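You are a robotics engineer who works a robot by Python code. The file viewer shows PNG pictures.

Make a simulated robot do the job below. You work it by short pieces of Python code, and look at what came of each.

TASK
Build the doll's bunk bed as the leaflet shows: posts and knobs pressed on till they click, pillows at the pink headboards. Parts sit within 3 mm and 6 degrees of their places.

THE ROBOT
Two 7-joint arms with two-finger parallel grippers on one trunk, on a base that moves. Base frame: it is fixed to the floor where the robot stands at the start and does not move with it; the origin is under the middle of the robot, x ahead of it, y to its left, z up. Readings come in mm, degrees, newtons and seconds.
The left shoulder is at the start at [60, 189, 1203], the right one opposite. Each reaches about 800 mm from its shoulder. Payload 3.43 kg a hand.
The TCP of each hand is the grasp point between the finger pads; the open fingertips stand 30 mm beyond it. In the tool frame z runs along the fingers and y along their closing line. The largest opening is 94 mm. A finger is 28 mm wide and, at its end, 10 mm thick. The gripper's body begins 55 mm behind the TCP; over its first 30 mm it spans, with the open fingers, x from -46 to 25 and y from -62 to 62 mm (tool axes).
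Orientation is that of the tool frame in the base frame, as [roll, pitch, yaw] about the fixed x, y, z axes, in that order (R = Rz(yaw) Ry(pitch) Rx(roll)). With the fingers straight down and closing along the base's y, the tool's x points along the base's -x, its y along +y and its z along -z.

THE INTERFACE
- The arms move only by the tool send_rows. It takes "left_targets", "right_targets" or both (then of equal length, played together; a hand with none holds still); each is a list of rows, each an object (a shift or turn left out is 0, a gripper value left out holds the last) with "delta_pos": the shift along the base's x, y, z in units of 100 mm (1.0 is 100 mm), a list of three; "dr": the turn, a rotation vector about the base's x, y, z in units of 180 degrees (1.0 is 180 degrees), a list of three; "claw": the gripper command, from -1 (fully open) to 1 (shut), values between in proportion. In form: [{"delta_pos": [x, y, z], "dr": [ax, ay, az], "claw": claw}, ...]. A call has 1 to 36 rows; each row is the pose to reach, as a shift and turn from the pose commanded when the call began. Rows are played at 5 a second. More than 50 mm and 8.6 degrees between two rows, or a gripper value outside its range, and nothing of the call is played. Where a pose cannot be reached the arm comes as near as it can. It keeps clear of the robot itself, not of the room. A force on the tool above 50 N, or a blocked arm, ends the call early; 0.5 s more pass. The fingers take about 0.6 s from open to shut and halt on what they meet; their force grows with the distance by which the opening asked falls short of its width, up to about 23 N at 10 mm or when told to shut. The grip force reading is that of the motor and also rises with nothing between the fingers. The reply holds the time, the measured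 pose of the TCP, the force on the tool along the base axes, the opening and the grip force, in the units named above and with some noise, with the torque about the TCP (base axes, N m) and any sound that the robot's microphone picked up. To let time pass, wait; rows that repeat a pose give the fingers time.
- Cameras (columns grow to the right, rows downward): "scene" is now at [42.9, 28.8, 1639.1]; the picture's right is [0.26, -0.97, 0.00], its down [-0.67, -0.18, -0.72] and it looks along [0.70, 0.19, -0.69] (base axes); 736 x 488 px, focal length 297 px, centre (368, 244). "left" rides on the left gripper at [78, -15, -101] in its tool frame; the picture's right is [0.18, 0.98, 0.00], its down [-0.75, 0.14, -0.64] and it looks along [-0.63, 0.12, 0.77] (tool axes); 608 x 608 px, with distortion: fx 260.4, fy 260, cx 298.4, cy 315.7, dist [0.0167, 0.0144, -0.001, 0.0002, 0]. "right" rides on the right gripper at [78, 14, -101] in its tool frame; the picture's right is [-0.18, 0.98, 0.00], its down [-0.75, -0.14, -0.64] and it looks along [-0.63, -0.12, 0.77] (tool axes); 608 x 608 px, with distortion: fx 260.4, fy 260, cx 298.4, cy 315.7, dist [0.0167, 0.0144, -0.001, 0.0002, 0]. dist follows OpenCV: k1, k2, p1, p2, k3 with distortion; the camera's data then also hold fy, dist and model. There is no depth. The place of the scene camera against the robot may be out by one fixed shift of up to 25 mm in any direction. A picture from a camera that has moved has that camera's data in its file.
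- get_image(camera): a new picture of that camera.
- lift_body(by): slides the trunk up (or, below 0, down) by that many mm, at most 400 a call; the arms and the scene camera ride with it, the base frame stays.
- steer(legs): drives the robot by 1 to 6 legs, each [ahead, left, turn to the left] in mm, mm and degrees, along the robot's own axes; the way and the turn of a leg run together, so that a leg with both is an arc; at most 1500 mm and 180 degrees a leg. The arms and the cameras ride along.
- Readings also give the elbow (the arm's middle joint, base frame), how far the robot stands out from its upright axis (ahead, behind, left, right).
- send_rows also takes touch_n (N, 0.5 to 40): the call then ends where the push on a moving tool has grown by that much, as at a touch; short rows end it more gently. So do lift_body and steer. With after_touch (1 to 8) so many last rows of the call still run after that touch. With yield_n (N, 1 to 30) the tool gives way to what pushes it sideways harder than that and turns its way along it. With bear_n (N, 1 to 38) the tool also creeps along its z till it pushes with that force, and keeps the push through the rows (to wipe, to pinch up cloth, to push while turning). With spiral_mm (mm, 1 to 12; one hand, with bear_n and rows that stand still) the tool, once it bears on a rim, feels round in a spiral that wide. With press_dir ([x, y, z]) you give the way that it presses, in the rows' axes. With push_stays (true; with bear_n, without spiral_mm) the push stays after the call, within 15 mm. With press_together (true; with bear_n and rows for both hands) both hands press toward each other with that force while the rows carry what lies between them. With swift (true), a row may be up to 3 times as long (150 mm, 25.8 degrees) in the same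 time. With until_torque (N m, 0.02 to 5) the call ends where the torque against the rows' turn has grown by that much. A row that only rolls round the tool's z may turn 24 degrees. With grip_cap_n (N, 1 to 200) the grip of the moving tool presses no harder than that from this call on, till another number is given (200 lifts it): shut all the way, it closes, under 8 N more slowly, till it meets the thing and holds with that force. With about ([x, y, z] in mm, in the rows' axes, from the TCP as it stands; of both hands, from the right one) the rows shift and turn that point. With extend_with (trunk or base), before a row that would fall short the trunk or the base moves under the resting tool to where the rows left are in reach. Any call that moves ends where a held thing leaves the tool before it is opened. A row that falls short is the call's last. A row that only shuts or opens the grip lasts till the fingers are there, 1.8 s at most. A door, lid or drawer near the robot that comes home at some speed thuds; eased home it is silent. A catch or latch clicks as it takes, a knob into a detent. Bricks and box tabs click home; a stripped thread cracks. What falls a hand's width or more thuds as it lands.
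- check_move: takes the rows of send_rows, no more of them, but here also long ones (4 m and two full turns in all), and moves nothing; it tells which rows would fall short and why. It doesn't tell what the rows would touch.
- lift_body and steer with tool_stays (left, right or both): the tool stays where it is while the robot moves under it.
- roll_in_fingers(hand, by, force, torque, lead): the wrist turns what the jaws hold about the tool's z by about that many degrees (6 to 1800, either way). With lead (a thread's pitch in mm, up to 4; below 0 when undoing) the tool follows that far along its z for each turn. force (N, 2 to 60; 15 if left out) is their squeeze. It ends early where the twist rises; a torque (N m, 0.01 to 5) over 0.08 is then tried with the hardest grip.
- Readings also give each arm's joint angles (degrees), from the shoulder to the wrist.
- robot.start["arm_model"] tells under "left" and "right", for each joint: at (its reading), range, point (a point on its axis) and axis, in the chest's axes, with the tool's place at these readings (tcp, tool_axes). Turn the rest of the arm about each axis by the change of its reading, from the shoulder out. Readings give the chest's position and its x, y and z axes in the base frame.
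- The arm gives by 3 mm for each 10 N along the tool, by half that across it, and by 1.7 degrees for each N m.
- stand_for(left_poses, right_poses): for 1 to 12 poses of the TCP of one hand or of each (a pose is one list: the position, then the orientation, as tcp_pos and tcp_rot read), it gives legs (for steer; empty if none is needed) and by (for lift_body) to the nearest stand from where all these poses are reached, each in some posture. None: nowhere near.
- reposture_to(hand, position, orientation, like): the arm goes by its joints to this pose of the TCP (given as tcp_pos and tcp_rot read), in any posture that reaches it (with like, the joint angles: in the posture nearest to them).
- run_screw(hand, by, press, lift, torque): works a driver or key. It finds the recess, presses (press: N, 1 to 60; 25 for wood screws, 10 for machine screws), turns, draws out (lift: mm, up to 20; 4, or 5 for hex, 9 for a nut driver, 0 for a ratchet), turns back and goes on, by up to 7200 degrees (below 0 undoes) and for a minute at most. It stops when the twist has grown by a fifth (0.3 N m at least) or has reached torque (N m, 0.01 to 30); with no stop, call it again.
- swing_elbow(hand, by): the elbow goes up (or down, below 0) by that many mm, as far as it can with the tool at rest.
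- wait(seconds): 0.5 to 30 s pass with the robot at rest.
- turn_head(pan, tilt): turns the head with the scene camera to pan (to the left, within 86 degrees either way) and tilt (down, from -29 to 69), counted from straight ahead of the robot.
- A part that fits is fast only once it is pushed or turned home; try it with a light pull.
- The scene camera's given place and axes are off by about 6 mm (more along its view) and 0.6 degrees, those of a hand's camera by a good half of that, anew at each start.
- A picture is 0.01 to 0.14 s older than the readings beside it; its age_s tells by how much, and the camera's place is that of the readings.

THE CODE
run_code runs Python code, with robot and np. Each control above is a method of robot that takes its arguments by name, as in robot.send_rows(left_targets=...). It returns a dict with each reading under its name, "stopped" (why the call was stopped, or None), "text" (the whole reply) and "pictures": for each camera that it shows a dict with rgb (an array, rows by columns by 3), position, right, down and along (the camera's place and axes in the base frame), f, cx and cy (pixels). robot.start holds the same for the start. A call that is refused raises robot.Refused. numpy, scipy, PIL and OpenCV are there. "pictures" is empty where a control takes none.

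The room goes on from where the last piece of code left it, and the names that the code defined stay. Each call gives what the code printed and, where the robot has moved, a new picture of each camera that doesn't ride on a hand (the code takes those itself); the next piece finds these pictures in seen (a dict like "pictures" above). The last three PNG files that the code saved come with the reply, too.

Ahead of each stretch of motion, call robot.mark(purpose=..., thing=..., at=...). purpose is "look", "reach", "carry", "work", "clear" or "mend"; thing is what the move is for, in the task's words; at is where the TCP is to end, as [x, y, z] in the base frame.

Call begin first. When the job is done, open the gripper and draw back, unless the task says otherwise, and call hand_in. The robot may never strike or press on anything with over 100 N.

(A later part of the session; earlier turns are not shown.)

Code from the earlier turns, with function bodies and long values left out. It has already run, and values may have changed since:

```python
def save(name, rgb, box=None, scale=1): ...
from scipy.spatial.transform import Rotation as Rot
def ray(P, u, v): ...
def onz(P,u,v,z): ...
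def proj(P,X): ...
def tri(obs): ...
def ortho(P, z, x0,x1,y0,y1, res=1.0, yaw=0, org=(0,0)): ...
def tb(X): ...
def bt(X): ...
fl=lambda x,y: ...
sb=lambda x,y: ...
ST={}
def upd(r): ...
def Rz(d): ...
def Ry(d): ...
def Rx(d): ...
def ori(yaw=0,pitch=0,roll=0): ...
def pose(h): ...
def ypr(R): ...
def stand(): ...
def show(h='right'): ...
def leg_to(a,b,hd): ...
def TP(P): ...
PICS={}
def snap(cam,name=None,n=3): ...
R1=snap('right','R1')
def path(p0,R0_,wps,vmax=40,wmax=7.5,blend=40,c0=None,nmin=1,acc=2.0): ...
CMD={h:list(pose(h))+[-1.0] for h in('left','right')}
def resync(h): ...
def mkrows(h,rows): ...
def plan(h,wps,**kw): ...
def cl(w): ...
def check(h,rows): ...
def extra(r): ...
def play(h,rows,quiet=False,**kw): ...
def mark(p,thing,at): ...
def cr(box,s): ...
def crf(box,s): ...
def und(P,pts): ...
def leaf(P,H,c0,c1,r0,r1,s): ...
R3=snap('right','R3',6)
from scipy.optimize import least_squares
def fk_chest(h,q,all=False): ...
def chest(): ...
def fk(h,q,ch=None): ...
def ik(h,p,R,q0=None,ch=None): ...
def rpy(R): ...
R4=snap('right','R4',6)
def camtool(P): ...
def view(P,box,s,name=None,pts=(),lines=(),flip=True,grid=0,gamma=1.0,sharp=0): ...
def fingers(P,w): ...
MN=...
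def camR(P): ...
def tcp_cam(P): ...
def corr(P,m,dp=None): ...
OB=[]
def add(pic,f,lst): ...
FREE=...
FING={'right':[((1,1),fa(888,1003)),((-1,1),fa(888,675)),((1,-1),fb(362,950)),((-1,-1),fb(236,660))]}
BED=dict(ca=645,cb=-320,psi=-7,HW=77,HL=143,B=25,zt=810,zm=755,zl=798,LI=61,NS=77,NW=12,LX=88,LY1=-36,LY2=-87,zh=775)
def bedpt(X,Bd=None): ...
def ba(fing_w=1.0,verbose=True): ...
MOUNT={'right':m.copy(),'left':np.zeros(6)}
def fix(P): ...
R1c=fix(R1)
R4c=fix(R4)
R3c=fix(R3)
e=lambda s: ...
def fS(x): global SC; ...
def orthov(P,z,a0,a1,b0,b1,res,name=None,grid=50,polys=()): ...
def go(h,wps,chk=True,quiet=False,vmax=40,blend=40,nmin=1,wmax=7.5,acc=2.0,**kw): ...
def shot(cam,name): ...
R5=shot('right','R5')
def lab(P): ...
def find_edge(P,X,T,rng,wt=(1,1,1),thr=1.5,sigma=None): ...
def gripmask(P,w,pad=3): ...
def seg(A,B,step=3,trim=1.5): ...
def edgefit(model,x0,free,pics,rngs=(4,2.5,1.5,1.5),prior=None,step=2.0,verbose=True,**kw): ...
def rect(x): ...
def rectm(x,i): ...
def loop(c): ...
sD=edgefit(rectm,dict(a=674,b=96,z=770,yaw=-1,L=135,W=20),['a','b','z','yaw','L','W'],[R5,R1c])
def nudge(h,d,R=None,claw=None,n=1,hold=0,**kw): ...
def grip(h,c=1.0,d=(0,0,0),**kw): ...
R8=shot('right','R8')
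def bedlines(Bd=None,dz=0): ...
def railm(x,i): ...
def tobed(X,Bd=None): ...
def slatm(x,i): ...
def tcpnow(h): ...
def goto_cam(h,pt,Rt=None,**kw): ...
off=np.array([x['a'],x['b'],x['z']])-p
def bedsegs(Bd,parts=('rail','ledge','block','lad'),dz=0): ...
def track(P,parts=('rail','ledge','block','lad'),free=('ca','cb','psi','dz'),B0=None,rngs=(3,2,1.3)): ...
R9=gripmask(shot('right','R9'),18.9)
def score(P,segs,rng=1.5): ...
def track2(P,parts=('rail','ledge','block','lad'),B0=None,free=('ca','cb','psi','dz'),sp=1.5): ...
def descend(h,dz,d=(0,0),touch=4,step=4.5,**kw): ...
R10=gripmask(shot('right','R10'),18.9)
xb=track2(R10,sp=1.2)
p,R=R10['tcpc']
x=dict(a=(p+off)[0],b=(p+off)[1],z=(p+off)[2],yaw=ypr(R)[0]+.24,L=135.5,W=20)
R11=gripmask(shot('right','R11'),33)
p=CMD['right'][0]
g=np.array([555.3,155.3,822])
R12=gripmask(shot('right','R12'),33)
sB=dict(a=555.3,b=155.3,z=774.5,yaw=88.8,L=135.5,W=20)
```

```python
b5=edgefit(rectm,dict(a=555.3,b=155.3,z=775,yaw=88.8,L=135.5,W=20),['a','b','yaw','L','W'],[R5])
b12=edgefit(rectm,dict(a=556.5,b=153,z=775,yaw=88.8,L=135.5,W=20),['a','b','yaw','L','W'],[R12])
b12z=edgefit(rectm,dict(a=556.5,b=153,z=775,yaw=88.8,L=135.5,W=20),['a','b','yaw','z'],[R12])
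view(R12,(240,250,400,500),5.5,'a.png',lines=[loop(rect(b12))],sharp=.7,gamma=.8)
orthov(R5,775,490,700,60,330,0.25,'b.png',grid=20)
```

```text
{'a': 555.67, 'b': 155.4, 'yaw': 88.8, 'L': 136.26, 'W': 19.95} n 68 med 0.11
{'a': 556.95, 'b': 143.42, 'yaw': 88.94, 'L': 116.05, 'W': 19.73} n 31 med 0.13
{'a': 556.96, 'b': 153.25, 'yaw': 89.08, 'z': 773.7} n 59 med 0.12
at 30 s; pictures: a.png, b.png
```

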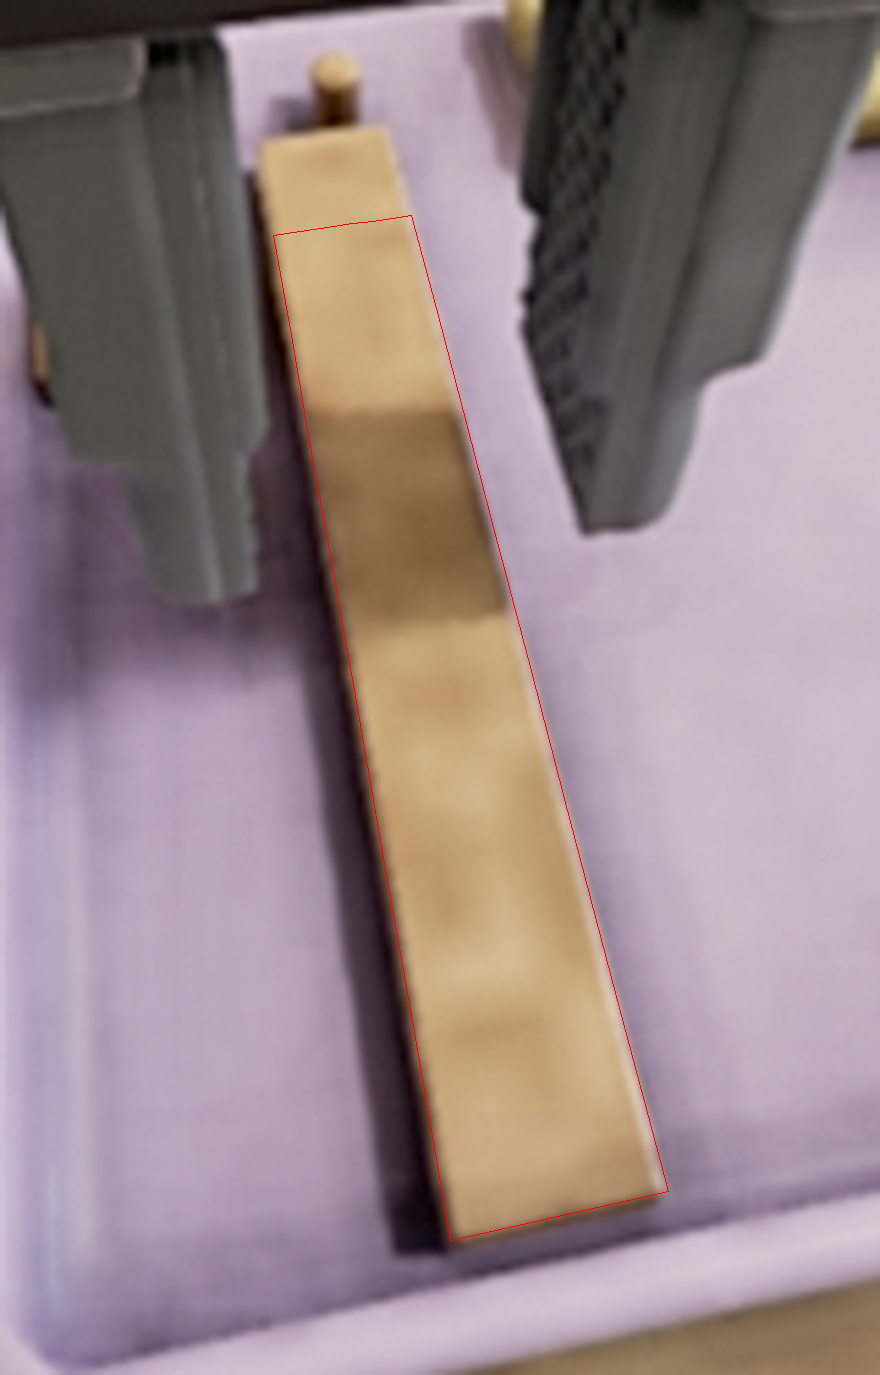

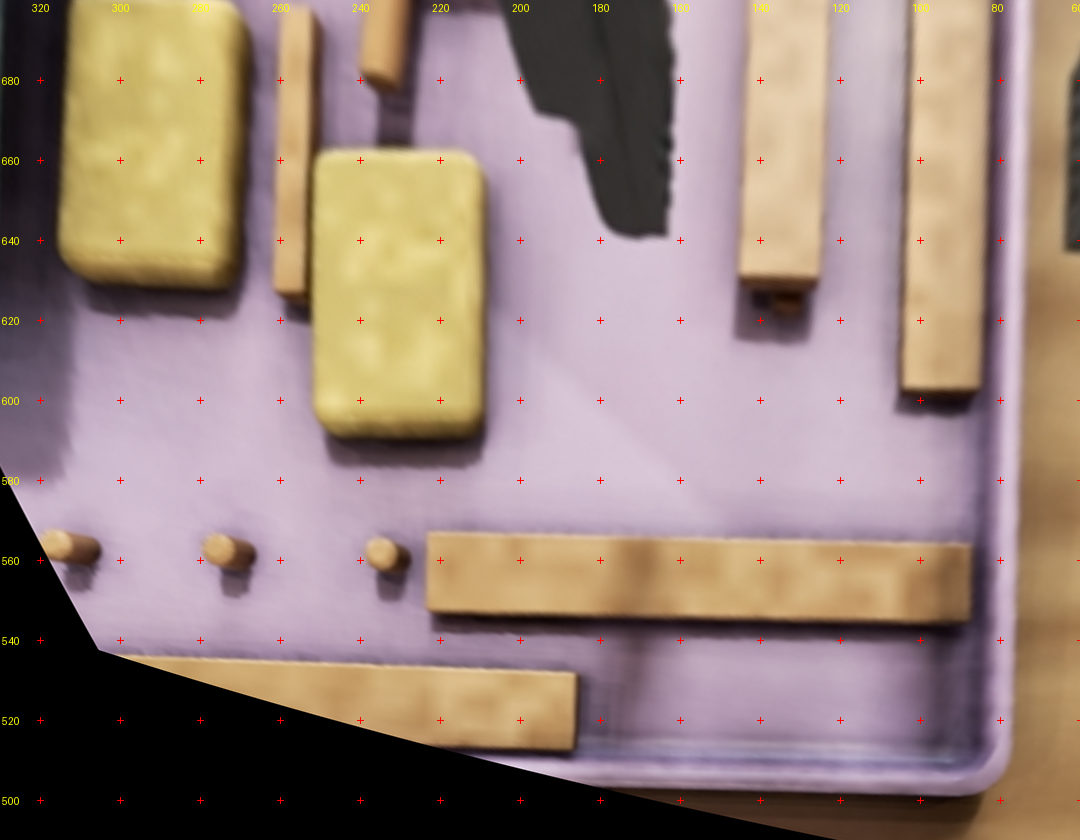

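```python
r=descend('right',24,(1.0,-3.3),touch=4,step=4)
print(tcpnow('right')[0])
```

```text
right t 31.6 pos [557.15 151.81 796.5 ] ypr [88.8 -0.   0.2] w 33.1 gf 0.1 F [ 0.46 -0.89 -1.  ] T [ -5.  13. -30.] J [-47.7, 67.3, 11.9, 87.1, 0.4, 13.7, -41.8] stop None
  >> right joints allow a turn about the tool's z of: [210.0, -130.0]
[556.5  150.84 795.28]
at 32 s; pictures: scene
```

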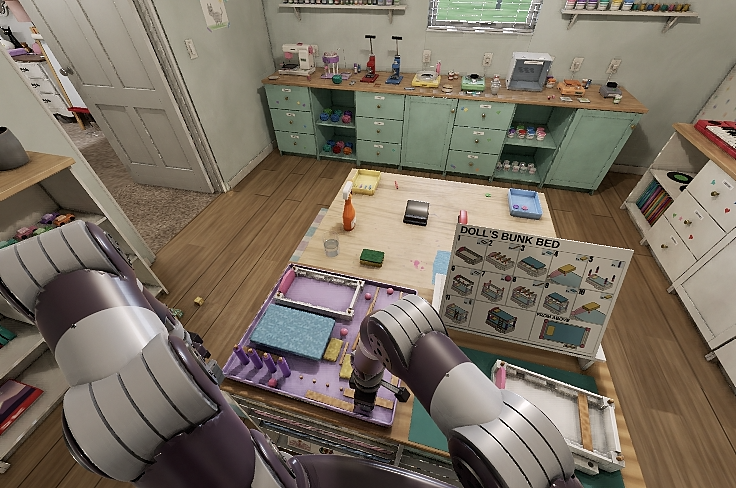

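```python
r=grip('right',1.0)
R13=gripmask(shot('right','R13'),19)
p,R=R13['tcpc']
view(R13,(240,230,420,480),5.5,'a.png',lines=[loop(rect(b12z))]+fingers(dict(tcp=R13['tcpc']),20),sharp=.7,gamma=.8)
```

```text
right t 32.3 pos [557.19 152.12 796.7 ] ypr [88.8 -0.1  0.2] w 18.9 gf 22.7 F [ 0.5  -0.35  0.3 ] T [ -9.   4. -10.] J [-47.7, 67.4, 11.9, 87.0, 0.4, 13.9, -41.8] stop None
  >> right joints allow a turn about the tool's z of: [210.0, -130.0]
R13 tcp by cam [556.65 151.19 795.49] [88.81 -0.2   0.19] cmd diff [ 0.35 -0.81 -2.51]
at 32 s; pictures: scene, a.png
```

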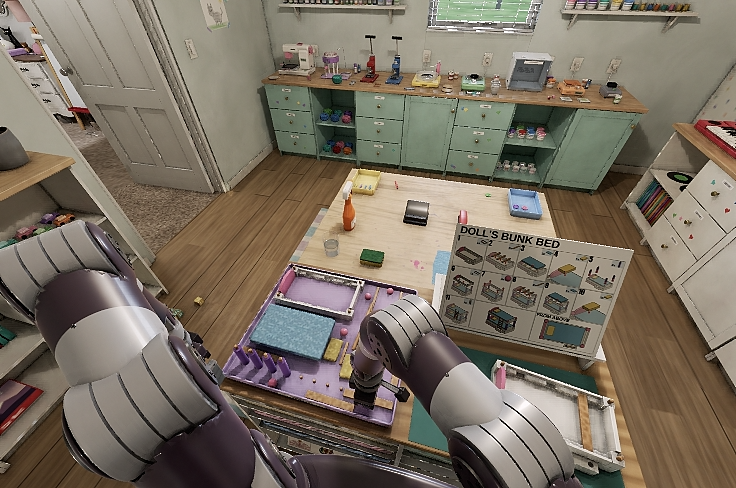

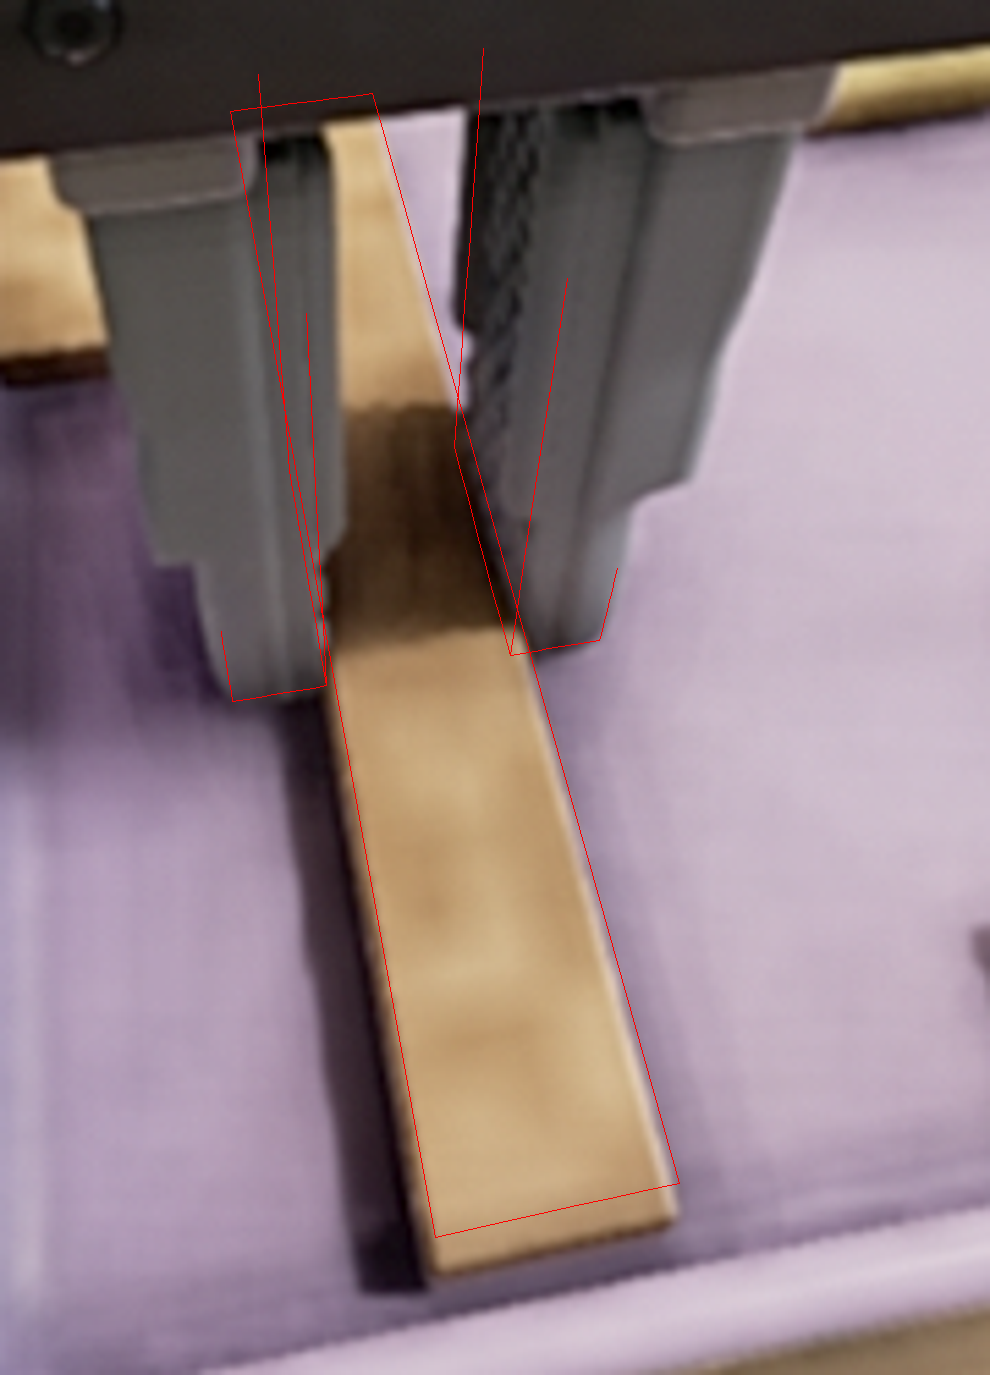

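```python
TR={}
for n,P in[('R1',R1c),('R3',R3c),('R4',R4c),('R8',R8),('R9',R9),('R10',R10),('R11',R11)]:
    x=track2(P,sp=1.0); TR[n]=x; d=P['tcp'][0]-P['tcpc'][0]
    print(n,'by cam',np.array([x['ca'],x['cb'],x['dz'],x['psi']]),'by reading',np.array([x['ca'],x['cb'],x['dz']])+d)
```

```text
[240, 240, 240, 240, 240, 239, 239, 238, 238] {'ca': 631.76, 'cb': -301.94, 'psi': -8.12, 'dz': -0.99}
R1 by cam [ 631.76 -301.94   -0.99   -8.12] by reading [ 631.37 -300.65    0.13]
[256, 256, 256, 256, 255, 255, 255, 255, 255] {'ca': 630.92, 'cb': -300.55, 'psi': -8.11, 'dz': 0.73}
R3 by cam [ 630.92 -300.55    0.73   -8.11] by reading [ 629.65 -302.06    2.  ]
[435, 435, 435, 435, 435, 434, 434, 434, 434] {'ca': 631.05, 'cb': -301.94, 'psi': -7.99, 'dz': 0.01}
R4 by cam [ 631.05 -301.94    0.01   -7.99] by reading [ 631.39 -302.2     1.55]
[196, 196, 196, 195, 195, 195, 193, 186, 185] {'ca': 631.51, 'cb': -301.6, 'psi': -8.01, 'dz': 0.73}
R8 by cam [ 631.51 -301.6     0.73   -8.01] by reading [ 630.69 -302.55    1.67]
[161, 144, 143, 142, 140, 128, 123, 108, 104] {'ca': 632.37, 'cb': -303.36, 'psi': -8.19, 'dz': -0.08}
R9 by cam [ 632.37 -303.36   -0.08   -8.19] by reading [ 631.34 -302.      1.84]
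[169, 168, 168, 168, 150, 140, 120, 118, 86] {'ca': 632.01, 'cb': -302.87, 'psi': -8.16, 'dz': 0.37}
R10 by cam [ 632.01 -302.87    0.37   -8.16] by reading [ 630.69 -302.99    1.84]
[160, 146, 141, 118, 110, 107, 88, 83, 75] {'ca': 632.39, 'cb': -303.91, 'psi': -8.25, 'dz': 0.16}
R11 by cam [ 632.39 -303.91    0.16   -8.25] by reading [ 630.9  -303.42    2.36]
at 32 s; pictures: none, as the robot has not moved
```

```python
ts=np.array([camtool(P)[0] for k,P in PICS.items() if P.get('cam')=='right' and 'tcp' in P]); print(ts.mean(0),ts.std(0))
MN['right']=(ts.mean(0),Rot.from_matrix([camtool(P)[1] for k,P in PICS.items() if P.get('cam')=='right' and 'tcp' in P]).mean().as_matrix())
def tcp_cam(P):
    t,M=MN[P['cam']]; R=camR(P)@M.T; p=P['position']-R@t
    if 'tcp' in P:
        p=.3*p+.7*P['tcp'][0]; R=Rot.from_matrix([R,P['tcp'][1]]).mean().as_matrix()
    return p,R
def tcpnow(h):
    P=TP(robot.get_image(camera=h)['pictures'][h]); P['cam']=h; P['tcp']=pose(h); return tcp_cam(P)
def ba(verbose=True):
    keys=[k for k in BED if k not in('RI','zr')]; pics=sorted({o[0] for o in OB}|{p for v in FREE.values() for p,_ in v})
    fr0=[tri([(PICS[p],*uv) for p,uv in v])[0] for v in FREE.values()]
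    x0=np.concatenate([np.zeros(6),[47.7,13.5,30],[BED[k] for k in keys],np.zeros(6*len(pics)),np.ravel(fr0)])
    def un(x):
        i=9; Bd=dict(zip(keys,x[i:i+len(keys)])); i+=len(keys); dp=x[i:i+6*len(pics)].reshape(-1,6); i+=6*len(pics)
        return x[:6],x[6:9],Bd,dp,x[i:].reshape(-1,3)
    def f(x):
        m,fg,Bd,dp,fr=un(x); Q={p:corr(PICS[p],m,d) for p,d in zip(pics,dp)}; r=[]
        for p,e,uv in OB: r.append((proj(Q[p],bedpt(eval(e,{},dict(Bd)),Bd))-uv)/0.5)
        for X,v in zip(fr,FREE.values()):
            for p,uv in v: r.append((proj(Q[p],X)-uv)/0.5)
        q=Q[pics[0]]; p,R=q['tcpc']
        for (sx,sy),uv in FING['right']: r.append((proj(q,p+R@np.array([sx*fg[1],sy*fg[0],fg[2]]))-uv)/0.7)
        r+= [m[:3]/4,m[3:]/0.35,(fg-[47.7,13.5,30])/[.25,1,.3],(dp/np.array([.5,.5,.5,.05,.05,.05])).ravel()]
        return np.concatenate(r)
    s=least_squares(f,x0,loss='soft_l1',f_scale=2); m,fg,Bd,dp,fr=un(s.x)
    print('mount',m,'cam in tool',m[:3]+MN['right'][0],'fing',fg); print({k:round(float(v),1) for k,v in Bd.items()}); print('dp',dp); print('rms',np.sqrt(np.mean(s.fun[:2*len(OB)]**2))*.5,'cost',s.cost)
    return m,Bd,s
m2,Bd2,s=ba()
```

```text
[ 77.1   14.25 -99.35] [0.79 0.89 0.55]
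mount [ 4.42  3.05 -5.88  0.26 -0.26 -0.1 ] cam in tool [  81.52   17.3  -105.23] fing [47.68 13.55 30.01]
{'ca': 634.0, 'cb': -302.9, 'psi': -8.2, 'HW': 75.1, 'HL': 140.2, 'B': 23.8, 'zt': 819.0, 'zm': 758.4, 'zl': 806.7, 'LI': 58.3, 'NS': 75.3, 'NW': 11.2, 'LX': 86.0, 'LY1': -35.5, 'LY2': -85.8, 'zh': 788.7}
dp [[-0.07 -0.05 -0.05  0.01 -0.   -0.  ]
 [-0.05  0.08 -0.12  0.01  0.   -0.  ]
 [ 0.14 -0.16 -0.02 -0.02 -0.    0.01]
 [-0.02  0.12  0.19 -0.   -0.   -0.01]]
rms 0.3674205151564969 cost 22.139367199187433
at 32 s; pictures: none, as the robot has not moved
```

```python
MOUNT['right']=m2.copy(); BED.update({k:float(v) for k,v in Bd2.items()}); BED.update(HW=75.,HL=140.,B=24.,RI=69.,zr=817.5,NS=75.,LI=58.2)
R1c=gripmask(fix(R1),93.8); R3c=gripmask(fix(R3),93.8); R4c=gripmask(fix(R4),93.8); R5=gripmask(fix(PICS['R5']),60.2); R12=gripmask(fix(PICS['R12']),33); R13=gripmask(fix(PICS['R13']),19)
b5=edgefit(rectm,dict(a=557.5,b=155.3,z=770,yaw=88.8,L=136.5,W=20),['a','b','yaw','z','W'],[R5])
b12=edgefit(rectm,dict(a=557.5,b=154,z=770,yaw=88.8,L=136.5,W=20),['a','b','yaw','z','W'],[R12])
SL=136.5
def slat_in_hand(P,zs,x0=0):
    p,R=P['tcpc']; best=None
    for dx in(-2,0,2):
        c0=p+R@np.array([x0+dx,0,zs])
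        x=edgefit(slatm,dict(a=c0[0],b=c0[1],z=c0[2],yaw=ypr(R)[0],L=SL,W=20,tp=-ypr(R)[1]*0),['a','b','W','yaw'],[P],rngs=(2.5,1.5,1),verbose=False)
        sc=score(P,slatm(x,0))
        if best is None or sc>best[0]: best=(sc,x)
    x=best[1]; t=R.T@(np.array([x['a'],x['b'],x['z']])-p); print('slat in tool',t,'W',round(x['W'],2),'dyaw',round(x['yaw']-ypr(R)[0],2)); return t,x
t,x=slat_in_hand(R13,R13['tcpc'][0][2]-b12['z'],-1)
ZS=t[2]; tS=t
tgt=bedpt([t[0],0,817.5+5+ZS+5])
mark('carry','slat',bedpt([0,0,807+ZS]))
p=CMD['right'][0]
r=go('right',[(p+[0,-3,70],None),([590,-60,920],ori(45,0)),(tgt+[0,15,55],ori(BED['psi'],0)),(tgt,None)],blend=30,vmax=45)
R14=gripmask(shot('right','R14'),19)
xb=track2(R14); t,x=slat_in_hand(R14,ZS,t[0]); print('slat in bed',tobed([x['a'],x['b'],x['z']-xb['dz']],xb),x['yaw']-xb['psi'])
view(R14,(100,230,500,560),3.6,'a.png',lines=[list(s) for s in bedsegs(xb,dz=xb['dz'])]+[loop(rect(x))],sharp=.7,gamma=.8)
```

```text
{'a': 557.42, 'b': 155.67, 'yaw': 88.71, 'z': 771.63, 'W': 20.02} n 68 med 0.12
{'a': 558.02, 'b': 154.68, 'yaw': 88.94, 'z': 771.14, 'W': 20.08} n 68 med 0.15
slat in tool [-2.8   0.1  25.69] W 20.06 dyaw 0.29
right t 36.2 pos [ 631.89 -301.67  853.9 ] ypr [-8.4 -0.  -0.2] w 18.9 gf 23.2 F [-0.08 -0.63  0.2 ] T [-4. -9. 10.] J [23.4, 53.4, 16.9, 97.2, -0.7, 12.4, -14.6] stop None
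  >> right joints allow a turn about the tool's z of: [190.0, -160.0]
R14 tcp by cam [ 631.95 -302.16  854.13] [-8.38 -0.02 -0.21] cmd diff [0.77 0.37 0.93]
[284, 283, 278, 161, 160, 135, 118, 118, 110] {'ca': 633.91, 'cb': -302.78, 'psi': -8.26, 'dz': 0.81}
slat in tool [-1.38 -0.07 25.69] W 19.86 dyaw -0.07
slat in bed [ -0.66   0.17 827.62] -0.1873009630716087
at 36 s; pictures: scene, a.png
```

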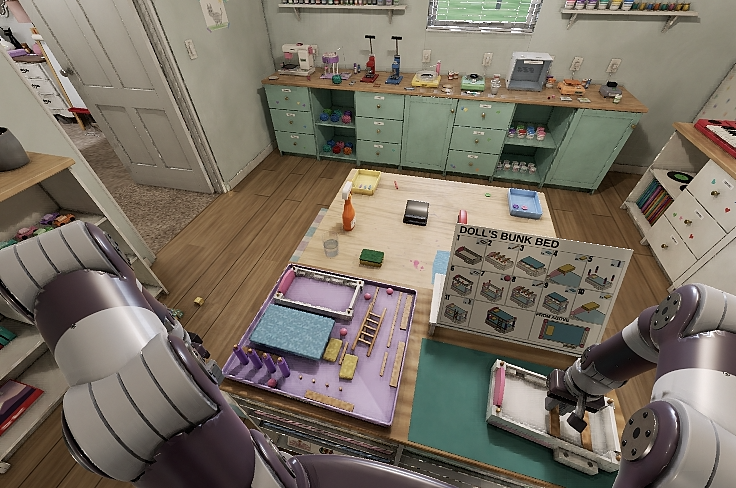

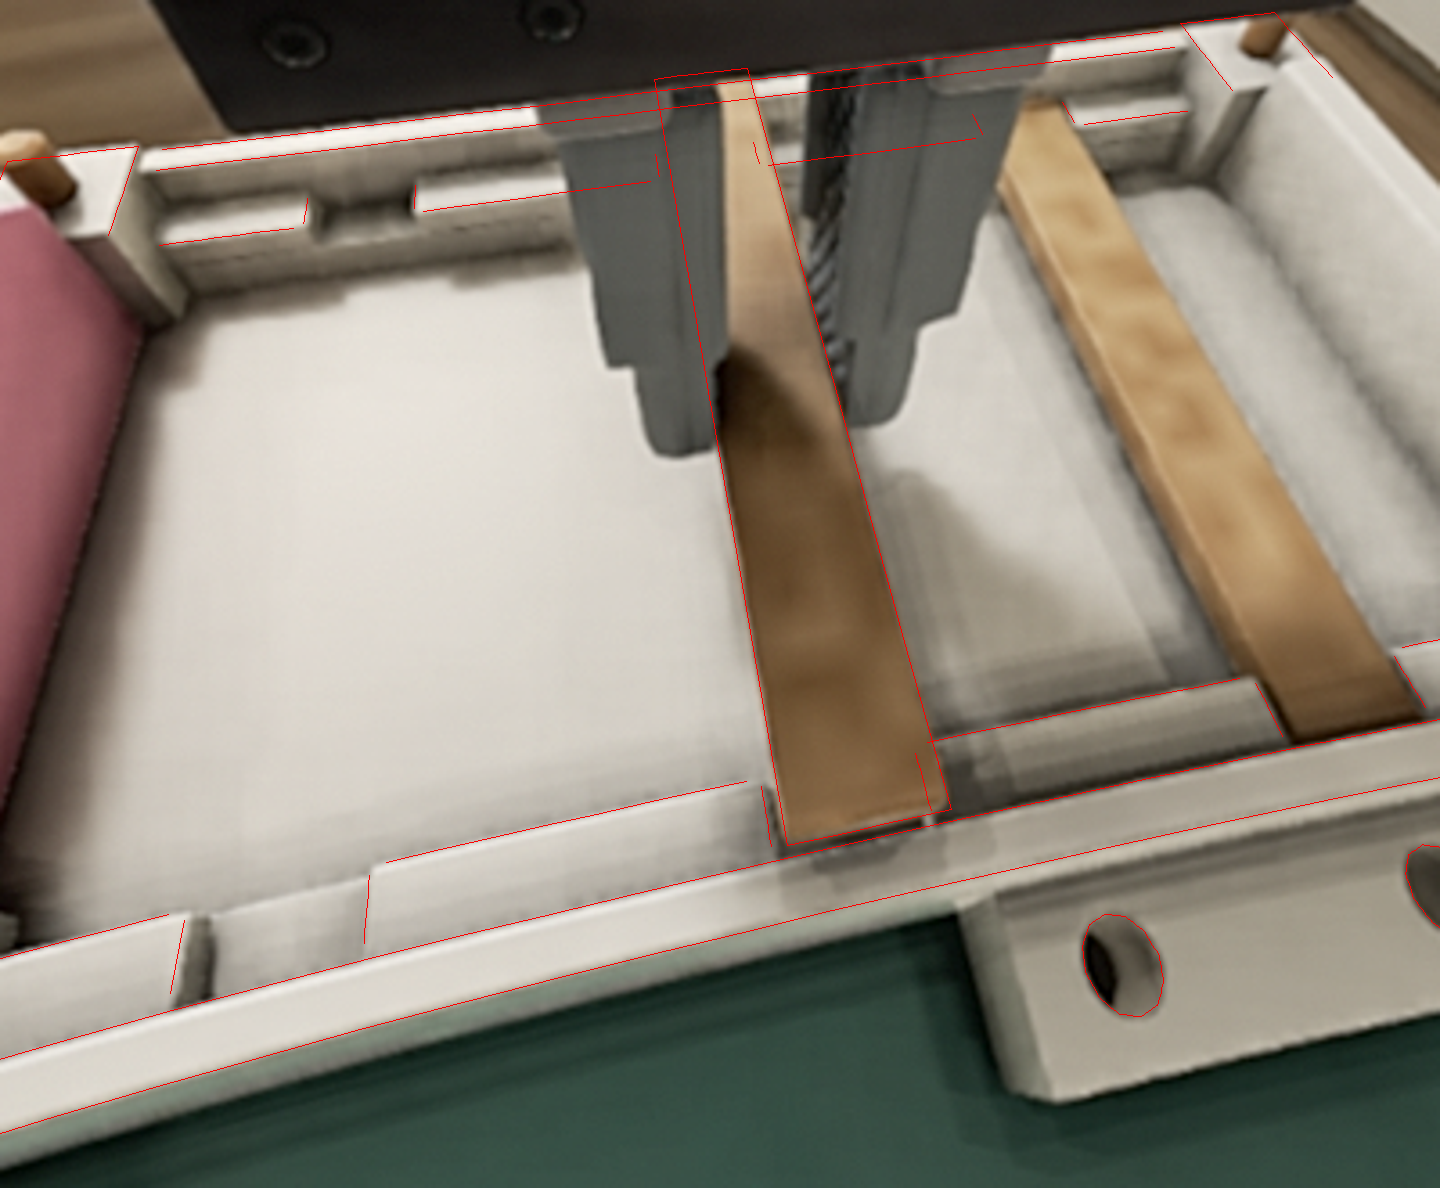

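```python
CMD['right'][1]=Rz(0.15)@CMD['right'][1]
d=Rz(-8.2)@np.array([0.6,-0.15,0])
r=descend('right',21,d[:2],touch=4,step=3.5); print(tcpnow('right')[0][2]-ZS)
```

```text
right t 38.1 pos [ 630.56 -302.36  833.2 ] ypr [-8.3 -0.  -0.2] w 18.9 gf 22.9 F [-0.35 -0.5   0.8 ] T [27.  9. 40.] J [23.5, 56.8, 17.5, 94.6, -0.9, 11.0, -14.5] stop stopped in row 6 (right hand): the force on the tool changed by as much as was asked; the commanded pose now lies on the row's line, as far along as the tool got
  >> right joints allow a turn about the tool's z of: [180.0, -150.0] | stopped in row 6 (right hand): the force on the tool changed by as much as was asked; the commanded pose now lies on the row's line, as far along as the tool got
807.4878795996871
at 38 s; pictures: scene
```

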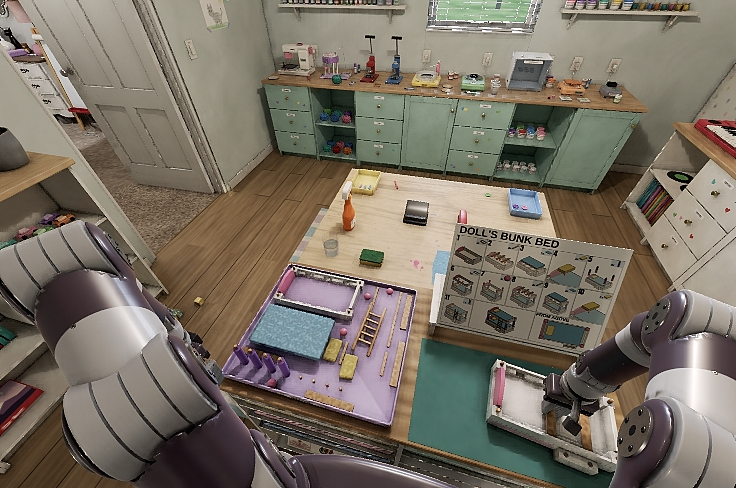

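```python
mark('clear','slat',CMD['right'][0]+[0,0,60])
r=grip('right',cl(33),quiet=True)
R15=gripmask(shot('right','R15'),33)
sD=edgefit(rectm,dict(a=674,b=93.5,z=771.5,yaw=-1.3,L=136.5,W=20),['a','b','yaw'],[R5])
p=CMD['right'][0]; g=np.array([668,sD['b']+4,814])
mark('reach','slat',g-[0,0,12])
r=go('right',[(p+[0,0,85],None),([655,-30,915],ori(-3,0),1.0),(g+[0,0,40],ori(-1.3,0)),(g,None)],blend=30,vmax=45)
R16=gripmask(shot('right','R16'),1)
view(R15,(100,230,500,560),2.5,'a.png',sharp=.7,gamma=.8)
view(R16,(100,200,500,608),3,'b.png',lines=[loop(rect(sD))],sharp=.7,gamma=.8)
```

```text
>> right joints allow a turn about the tool's z of: [180.0, -150.0]
R15 tcp by cam [ 631.   -302.17  832.3 ] [-8.28 -0.1  -0.27] cmd diff [ 0.45  0.19 -0.9 ]
{'a': 672.86, 'b': 92.76, 'yaw': -1.48} n 68 med 0.37
right t 41.9 pos [670.55  96.89 814.5 ] ypr [-1.5 -0.   0. ] w 0.0 gf 18.2 F [-0.08 -0.4   0.  ] T [ 14. -18. -10.] J [-32.3, 68.5, 12.1, 74.0, 0.1, 25.2, 33.5] stop None
  >> right joints allow a turn about the tool's z of: [140.0, -200.0]
R16 tcp by cam [670.05  96.38 814.55] [-1.55  0.04 -0.03] cmd diff [ 2.05 -0.38  0.55]
at 42 s; pictures: scene, a.png, b.png
```

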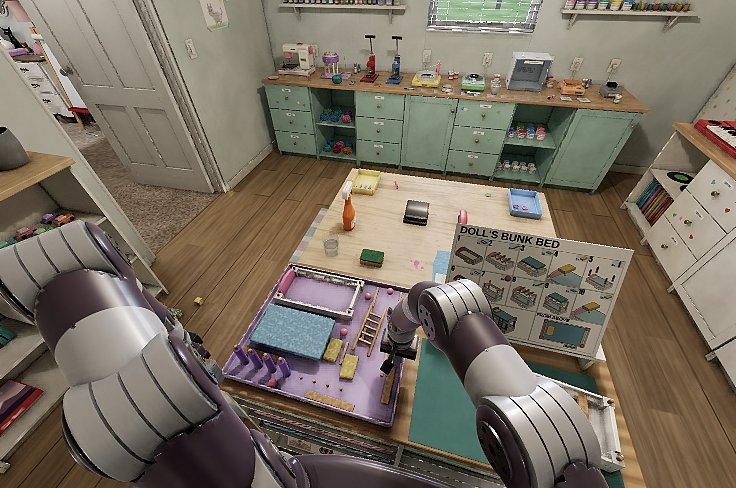

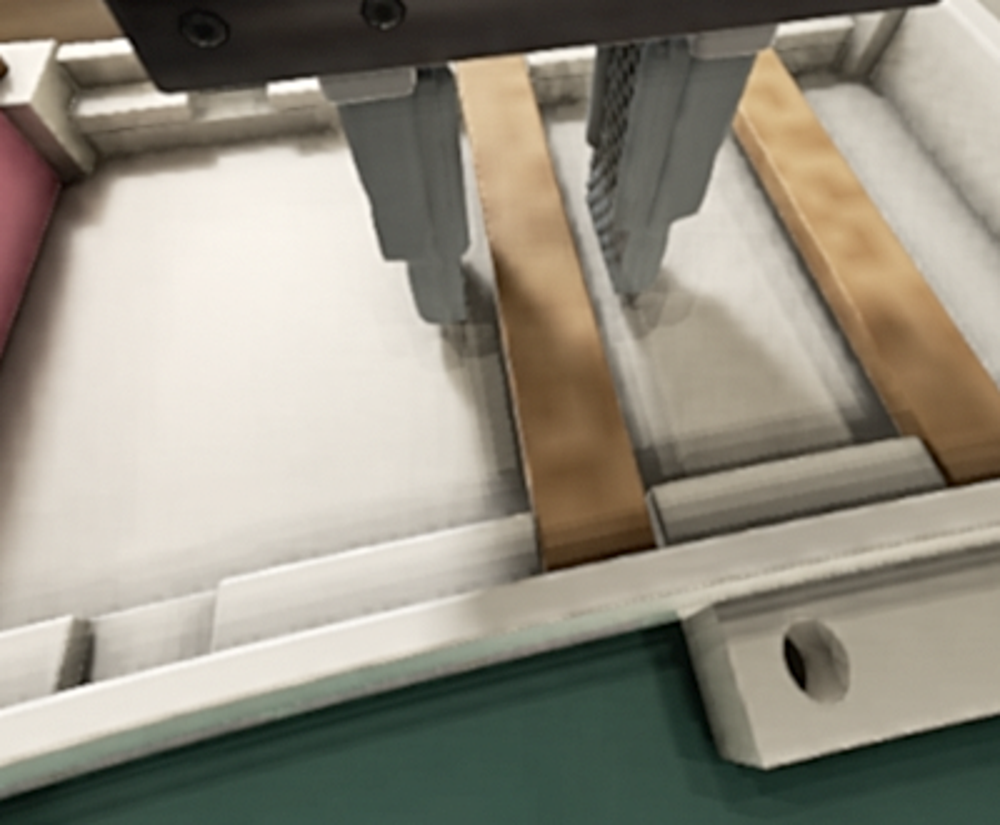

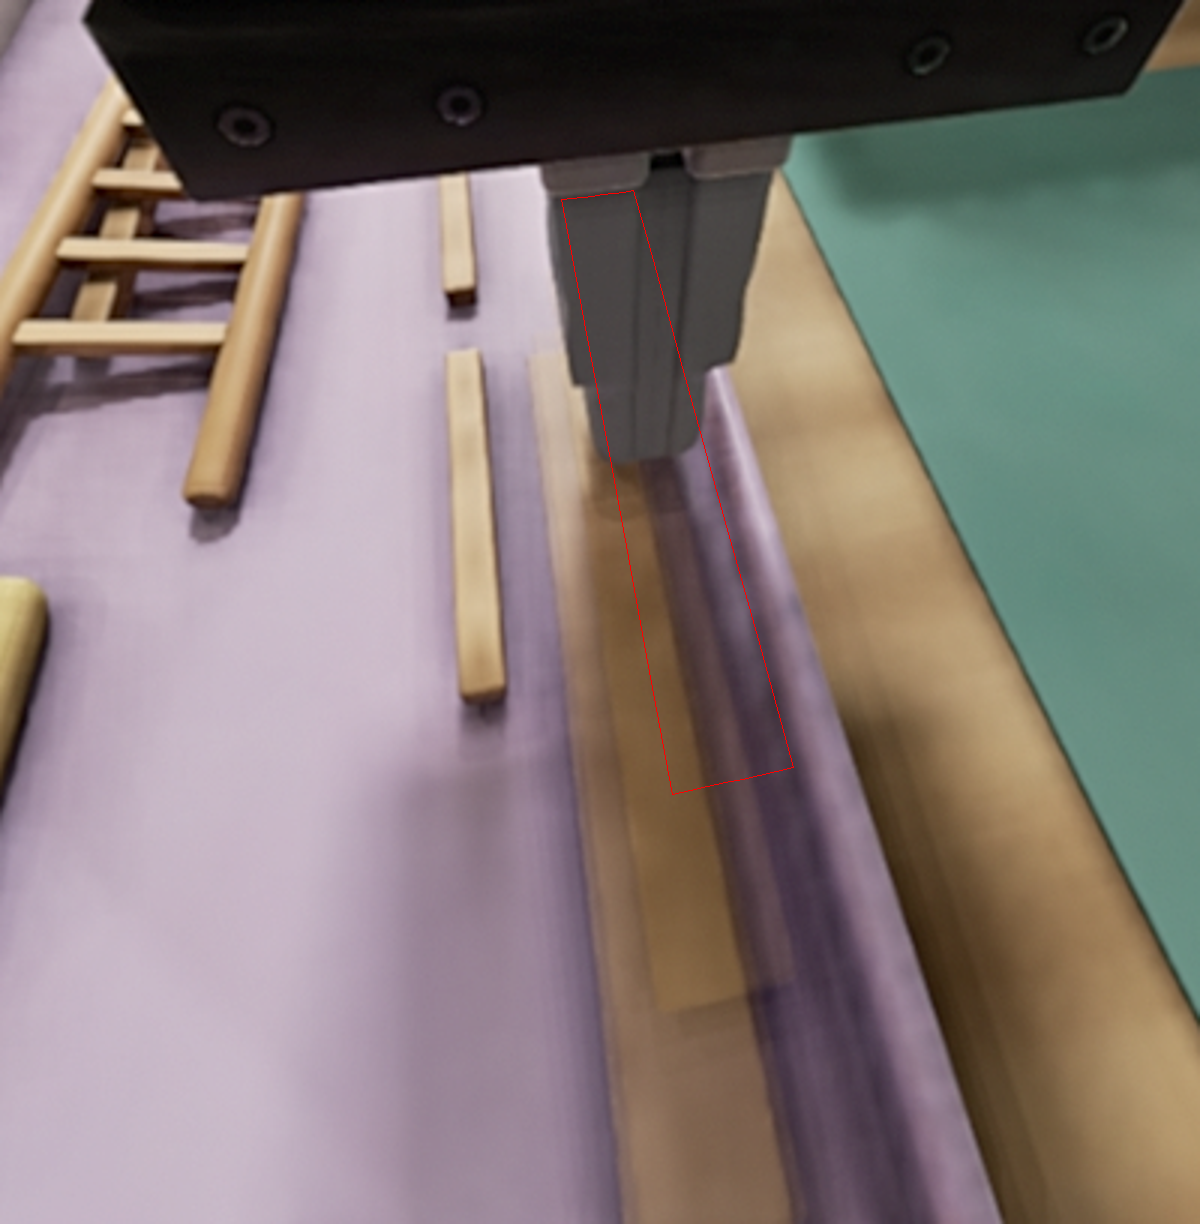

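```python
R17=gripmask(shot('right','R17'),1); S3=fix(snap('scene','S3',4))
view(R17,(100,200,500,608),3,'a.png',lines=[loop(rect(sD))],sharp=.7,gamma=.8)
orthov(S3,768,470,970,50,620,0.5,'b.png')
r=robot.get_image(camera='right'); print(r['text'], r['taken'])
```

```text
R17 tcp by cam [670.04  96.4  814.56] [-1.55  0.05 -0.03] cmd diff [ 2.04 -0.36  0.56]
taken
at 42 s; pictures: a.png, b.png
```

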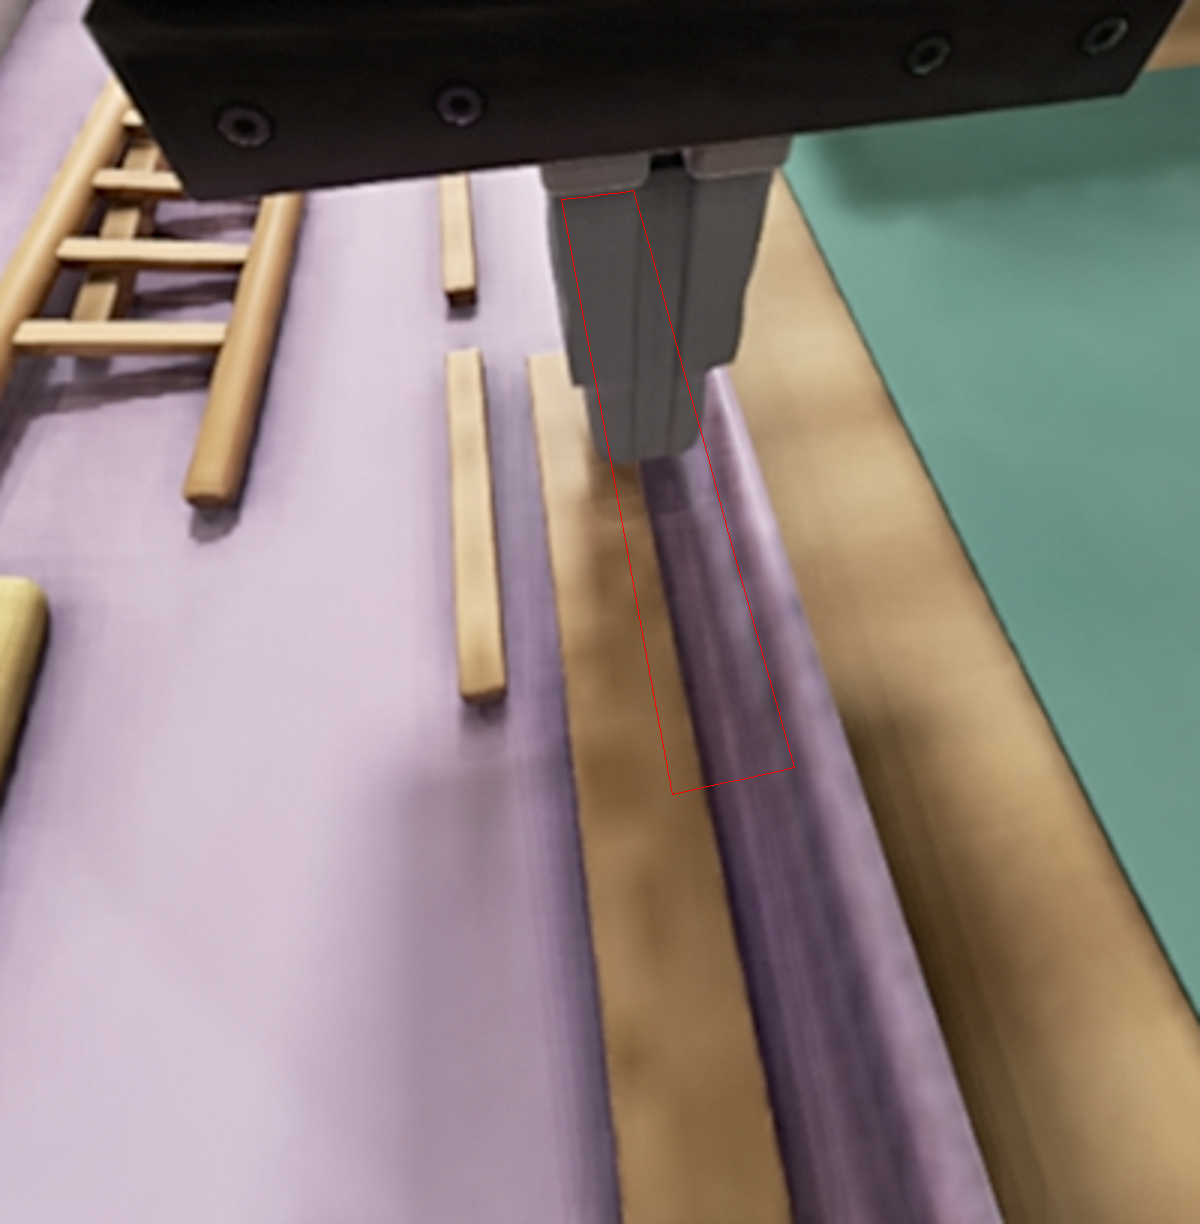

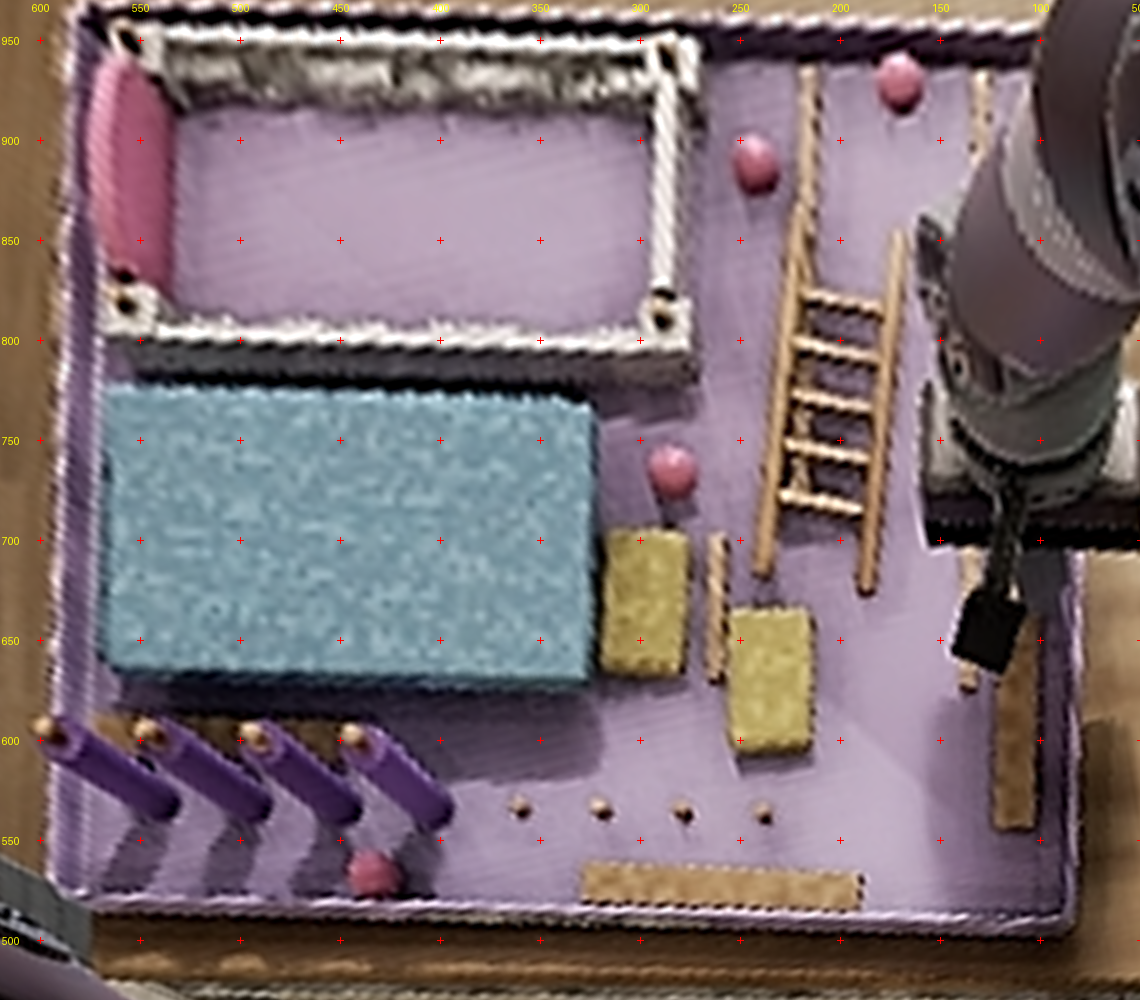

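```python
def longm(x,i):
    c=rect(x); return [(c[0]+(c[1]-c[0])*.02,c[0]+(c[1]-c[0])*.45),(c[0]+(c[1]-c[0])*.45,c[0]+(c[1]-c[0])*.95),(c[3]+(c[2]-c[3])*.3,c[3]+(c[2]-c[3])*.95),(c[0],c[0]+(c[3]-c[0])*.5)]
sD=edgefit(longm,dict(a=622,b=108,z=771.3,yaw=-1.5,L=136.5,W=20),['a','b','yaw'],[R17],rngs=(5,3,1.5,1))
orthov(R17,771.3,540,720,60,160,0.16,'a.png',grid=10,polys=[loop(rect(sD))])
```

```text
{'a': 629.16, 'b': 108.64, 'yaw': -1.81} n 66 med 0.15
at 42 s; pictures: a.png
```

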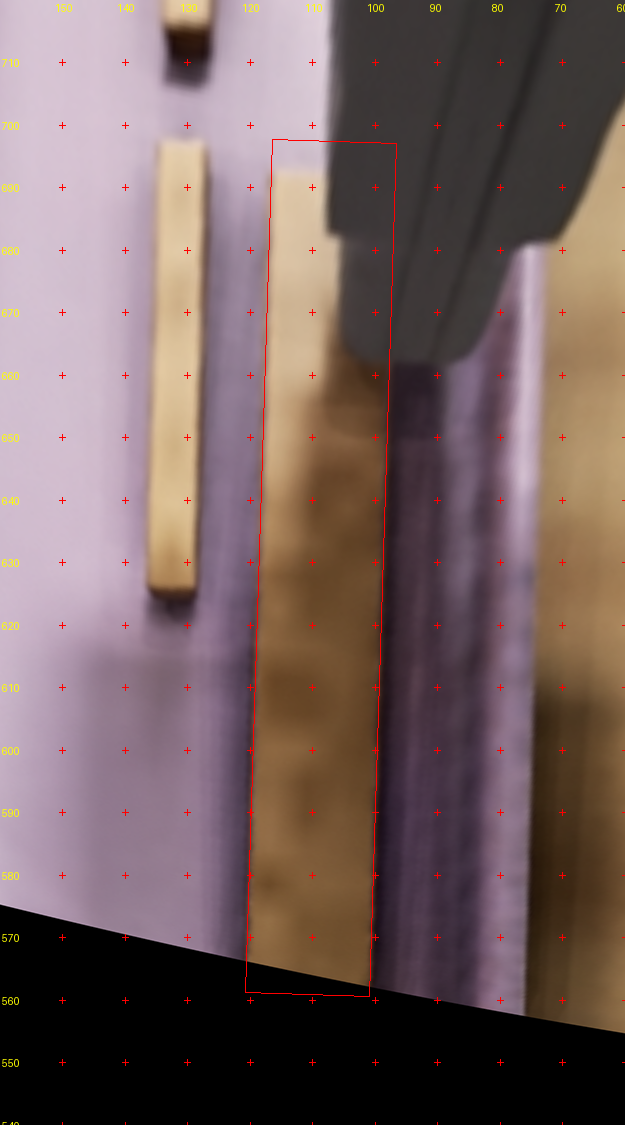

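```python
g=np.array([603,112.3,812.])
mark('reach','slat',[603,112,797])
r=go('right',[(g,ori(-1.7,0),cl(30))],vmax=25)
def shot(cam,name,n=3):
    robot.get_image(camera=cam)
    P=snap(cam,name,n=n); Q=fix(P)
    if cam!='scene':
        p,R=Q['tcpc']; print(name,'tcp',p,ypr(R),'cmd diff',p-CMD[cam][0]); gripmask(Q,ST[cam+'_gripper_width'])
    return Q
R18=shot('right','R18')
sD=edgefit(rectm,dict(a=624.3,b=108.8,z=771.3,yaw=-1.8,L=136.5,W=20),['a','b','yaw'],[R18])
view(R18,(200,220,420,480),5,'a.png',lines=[loop(rect(sD))],sharp=.7,gamma=.8)
```

```text
right t 43.2 pos [605.09 113.53 811.8 ] ypr [-1.4  0.2  0.4] w 30.0 gf 0.0 F [ 0.23 -0.44 -0.5 ] T [ 9. -4.  0.] J [-39.0, 62.5, 17.6, 83.3, 1.1, 16.0, 39.2] stop None
  >> right joints allow a turn about the tool's z of: [130.0, -210.0]
R18 tcp [605.15 113.5  811.7 ] [-1.47  0.19  0.43] cmd diff [ 2.15  1.2  -0.3 ]
numpy/_core/fromnumeric.py:3860: RuntimeWarning: Mean of empty slice.
  return _methods._mean(a, axis=axis, dtype=dtype,
numpy/_core/_methods.py:144: RuntimeWarning: invalid value encountered in scalar divide
  ret = ret.dtype.type(ret / rcount)
{'a': 12457.57, 'b': -530.05, 'yaw': -117.52} n 0 med nan
at 43 s; pictures: scene, a.png
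```

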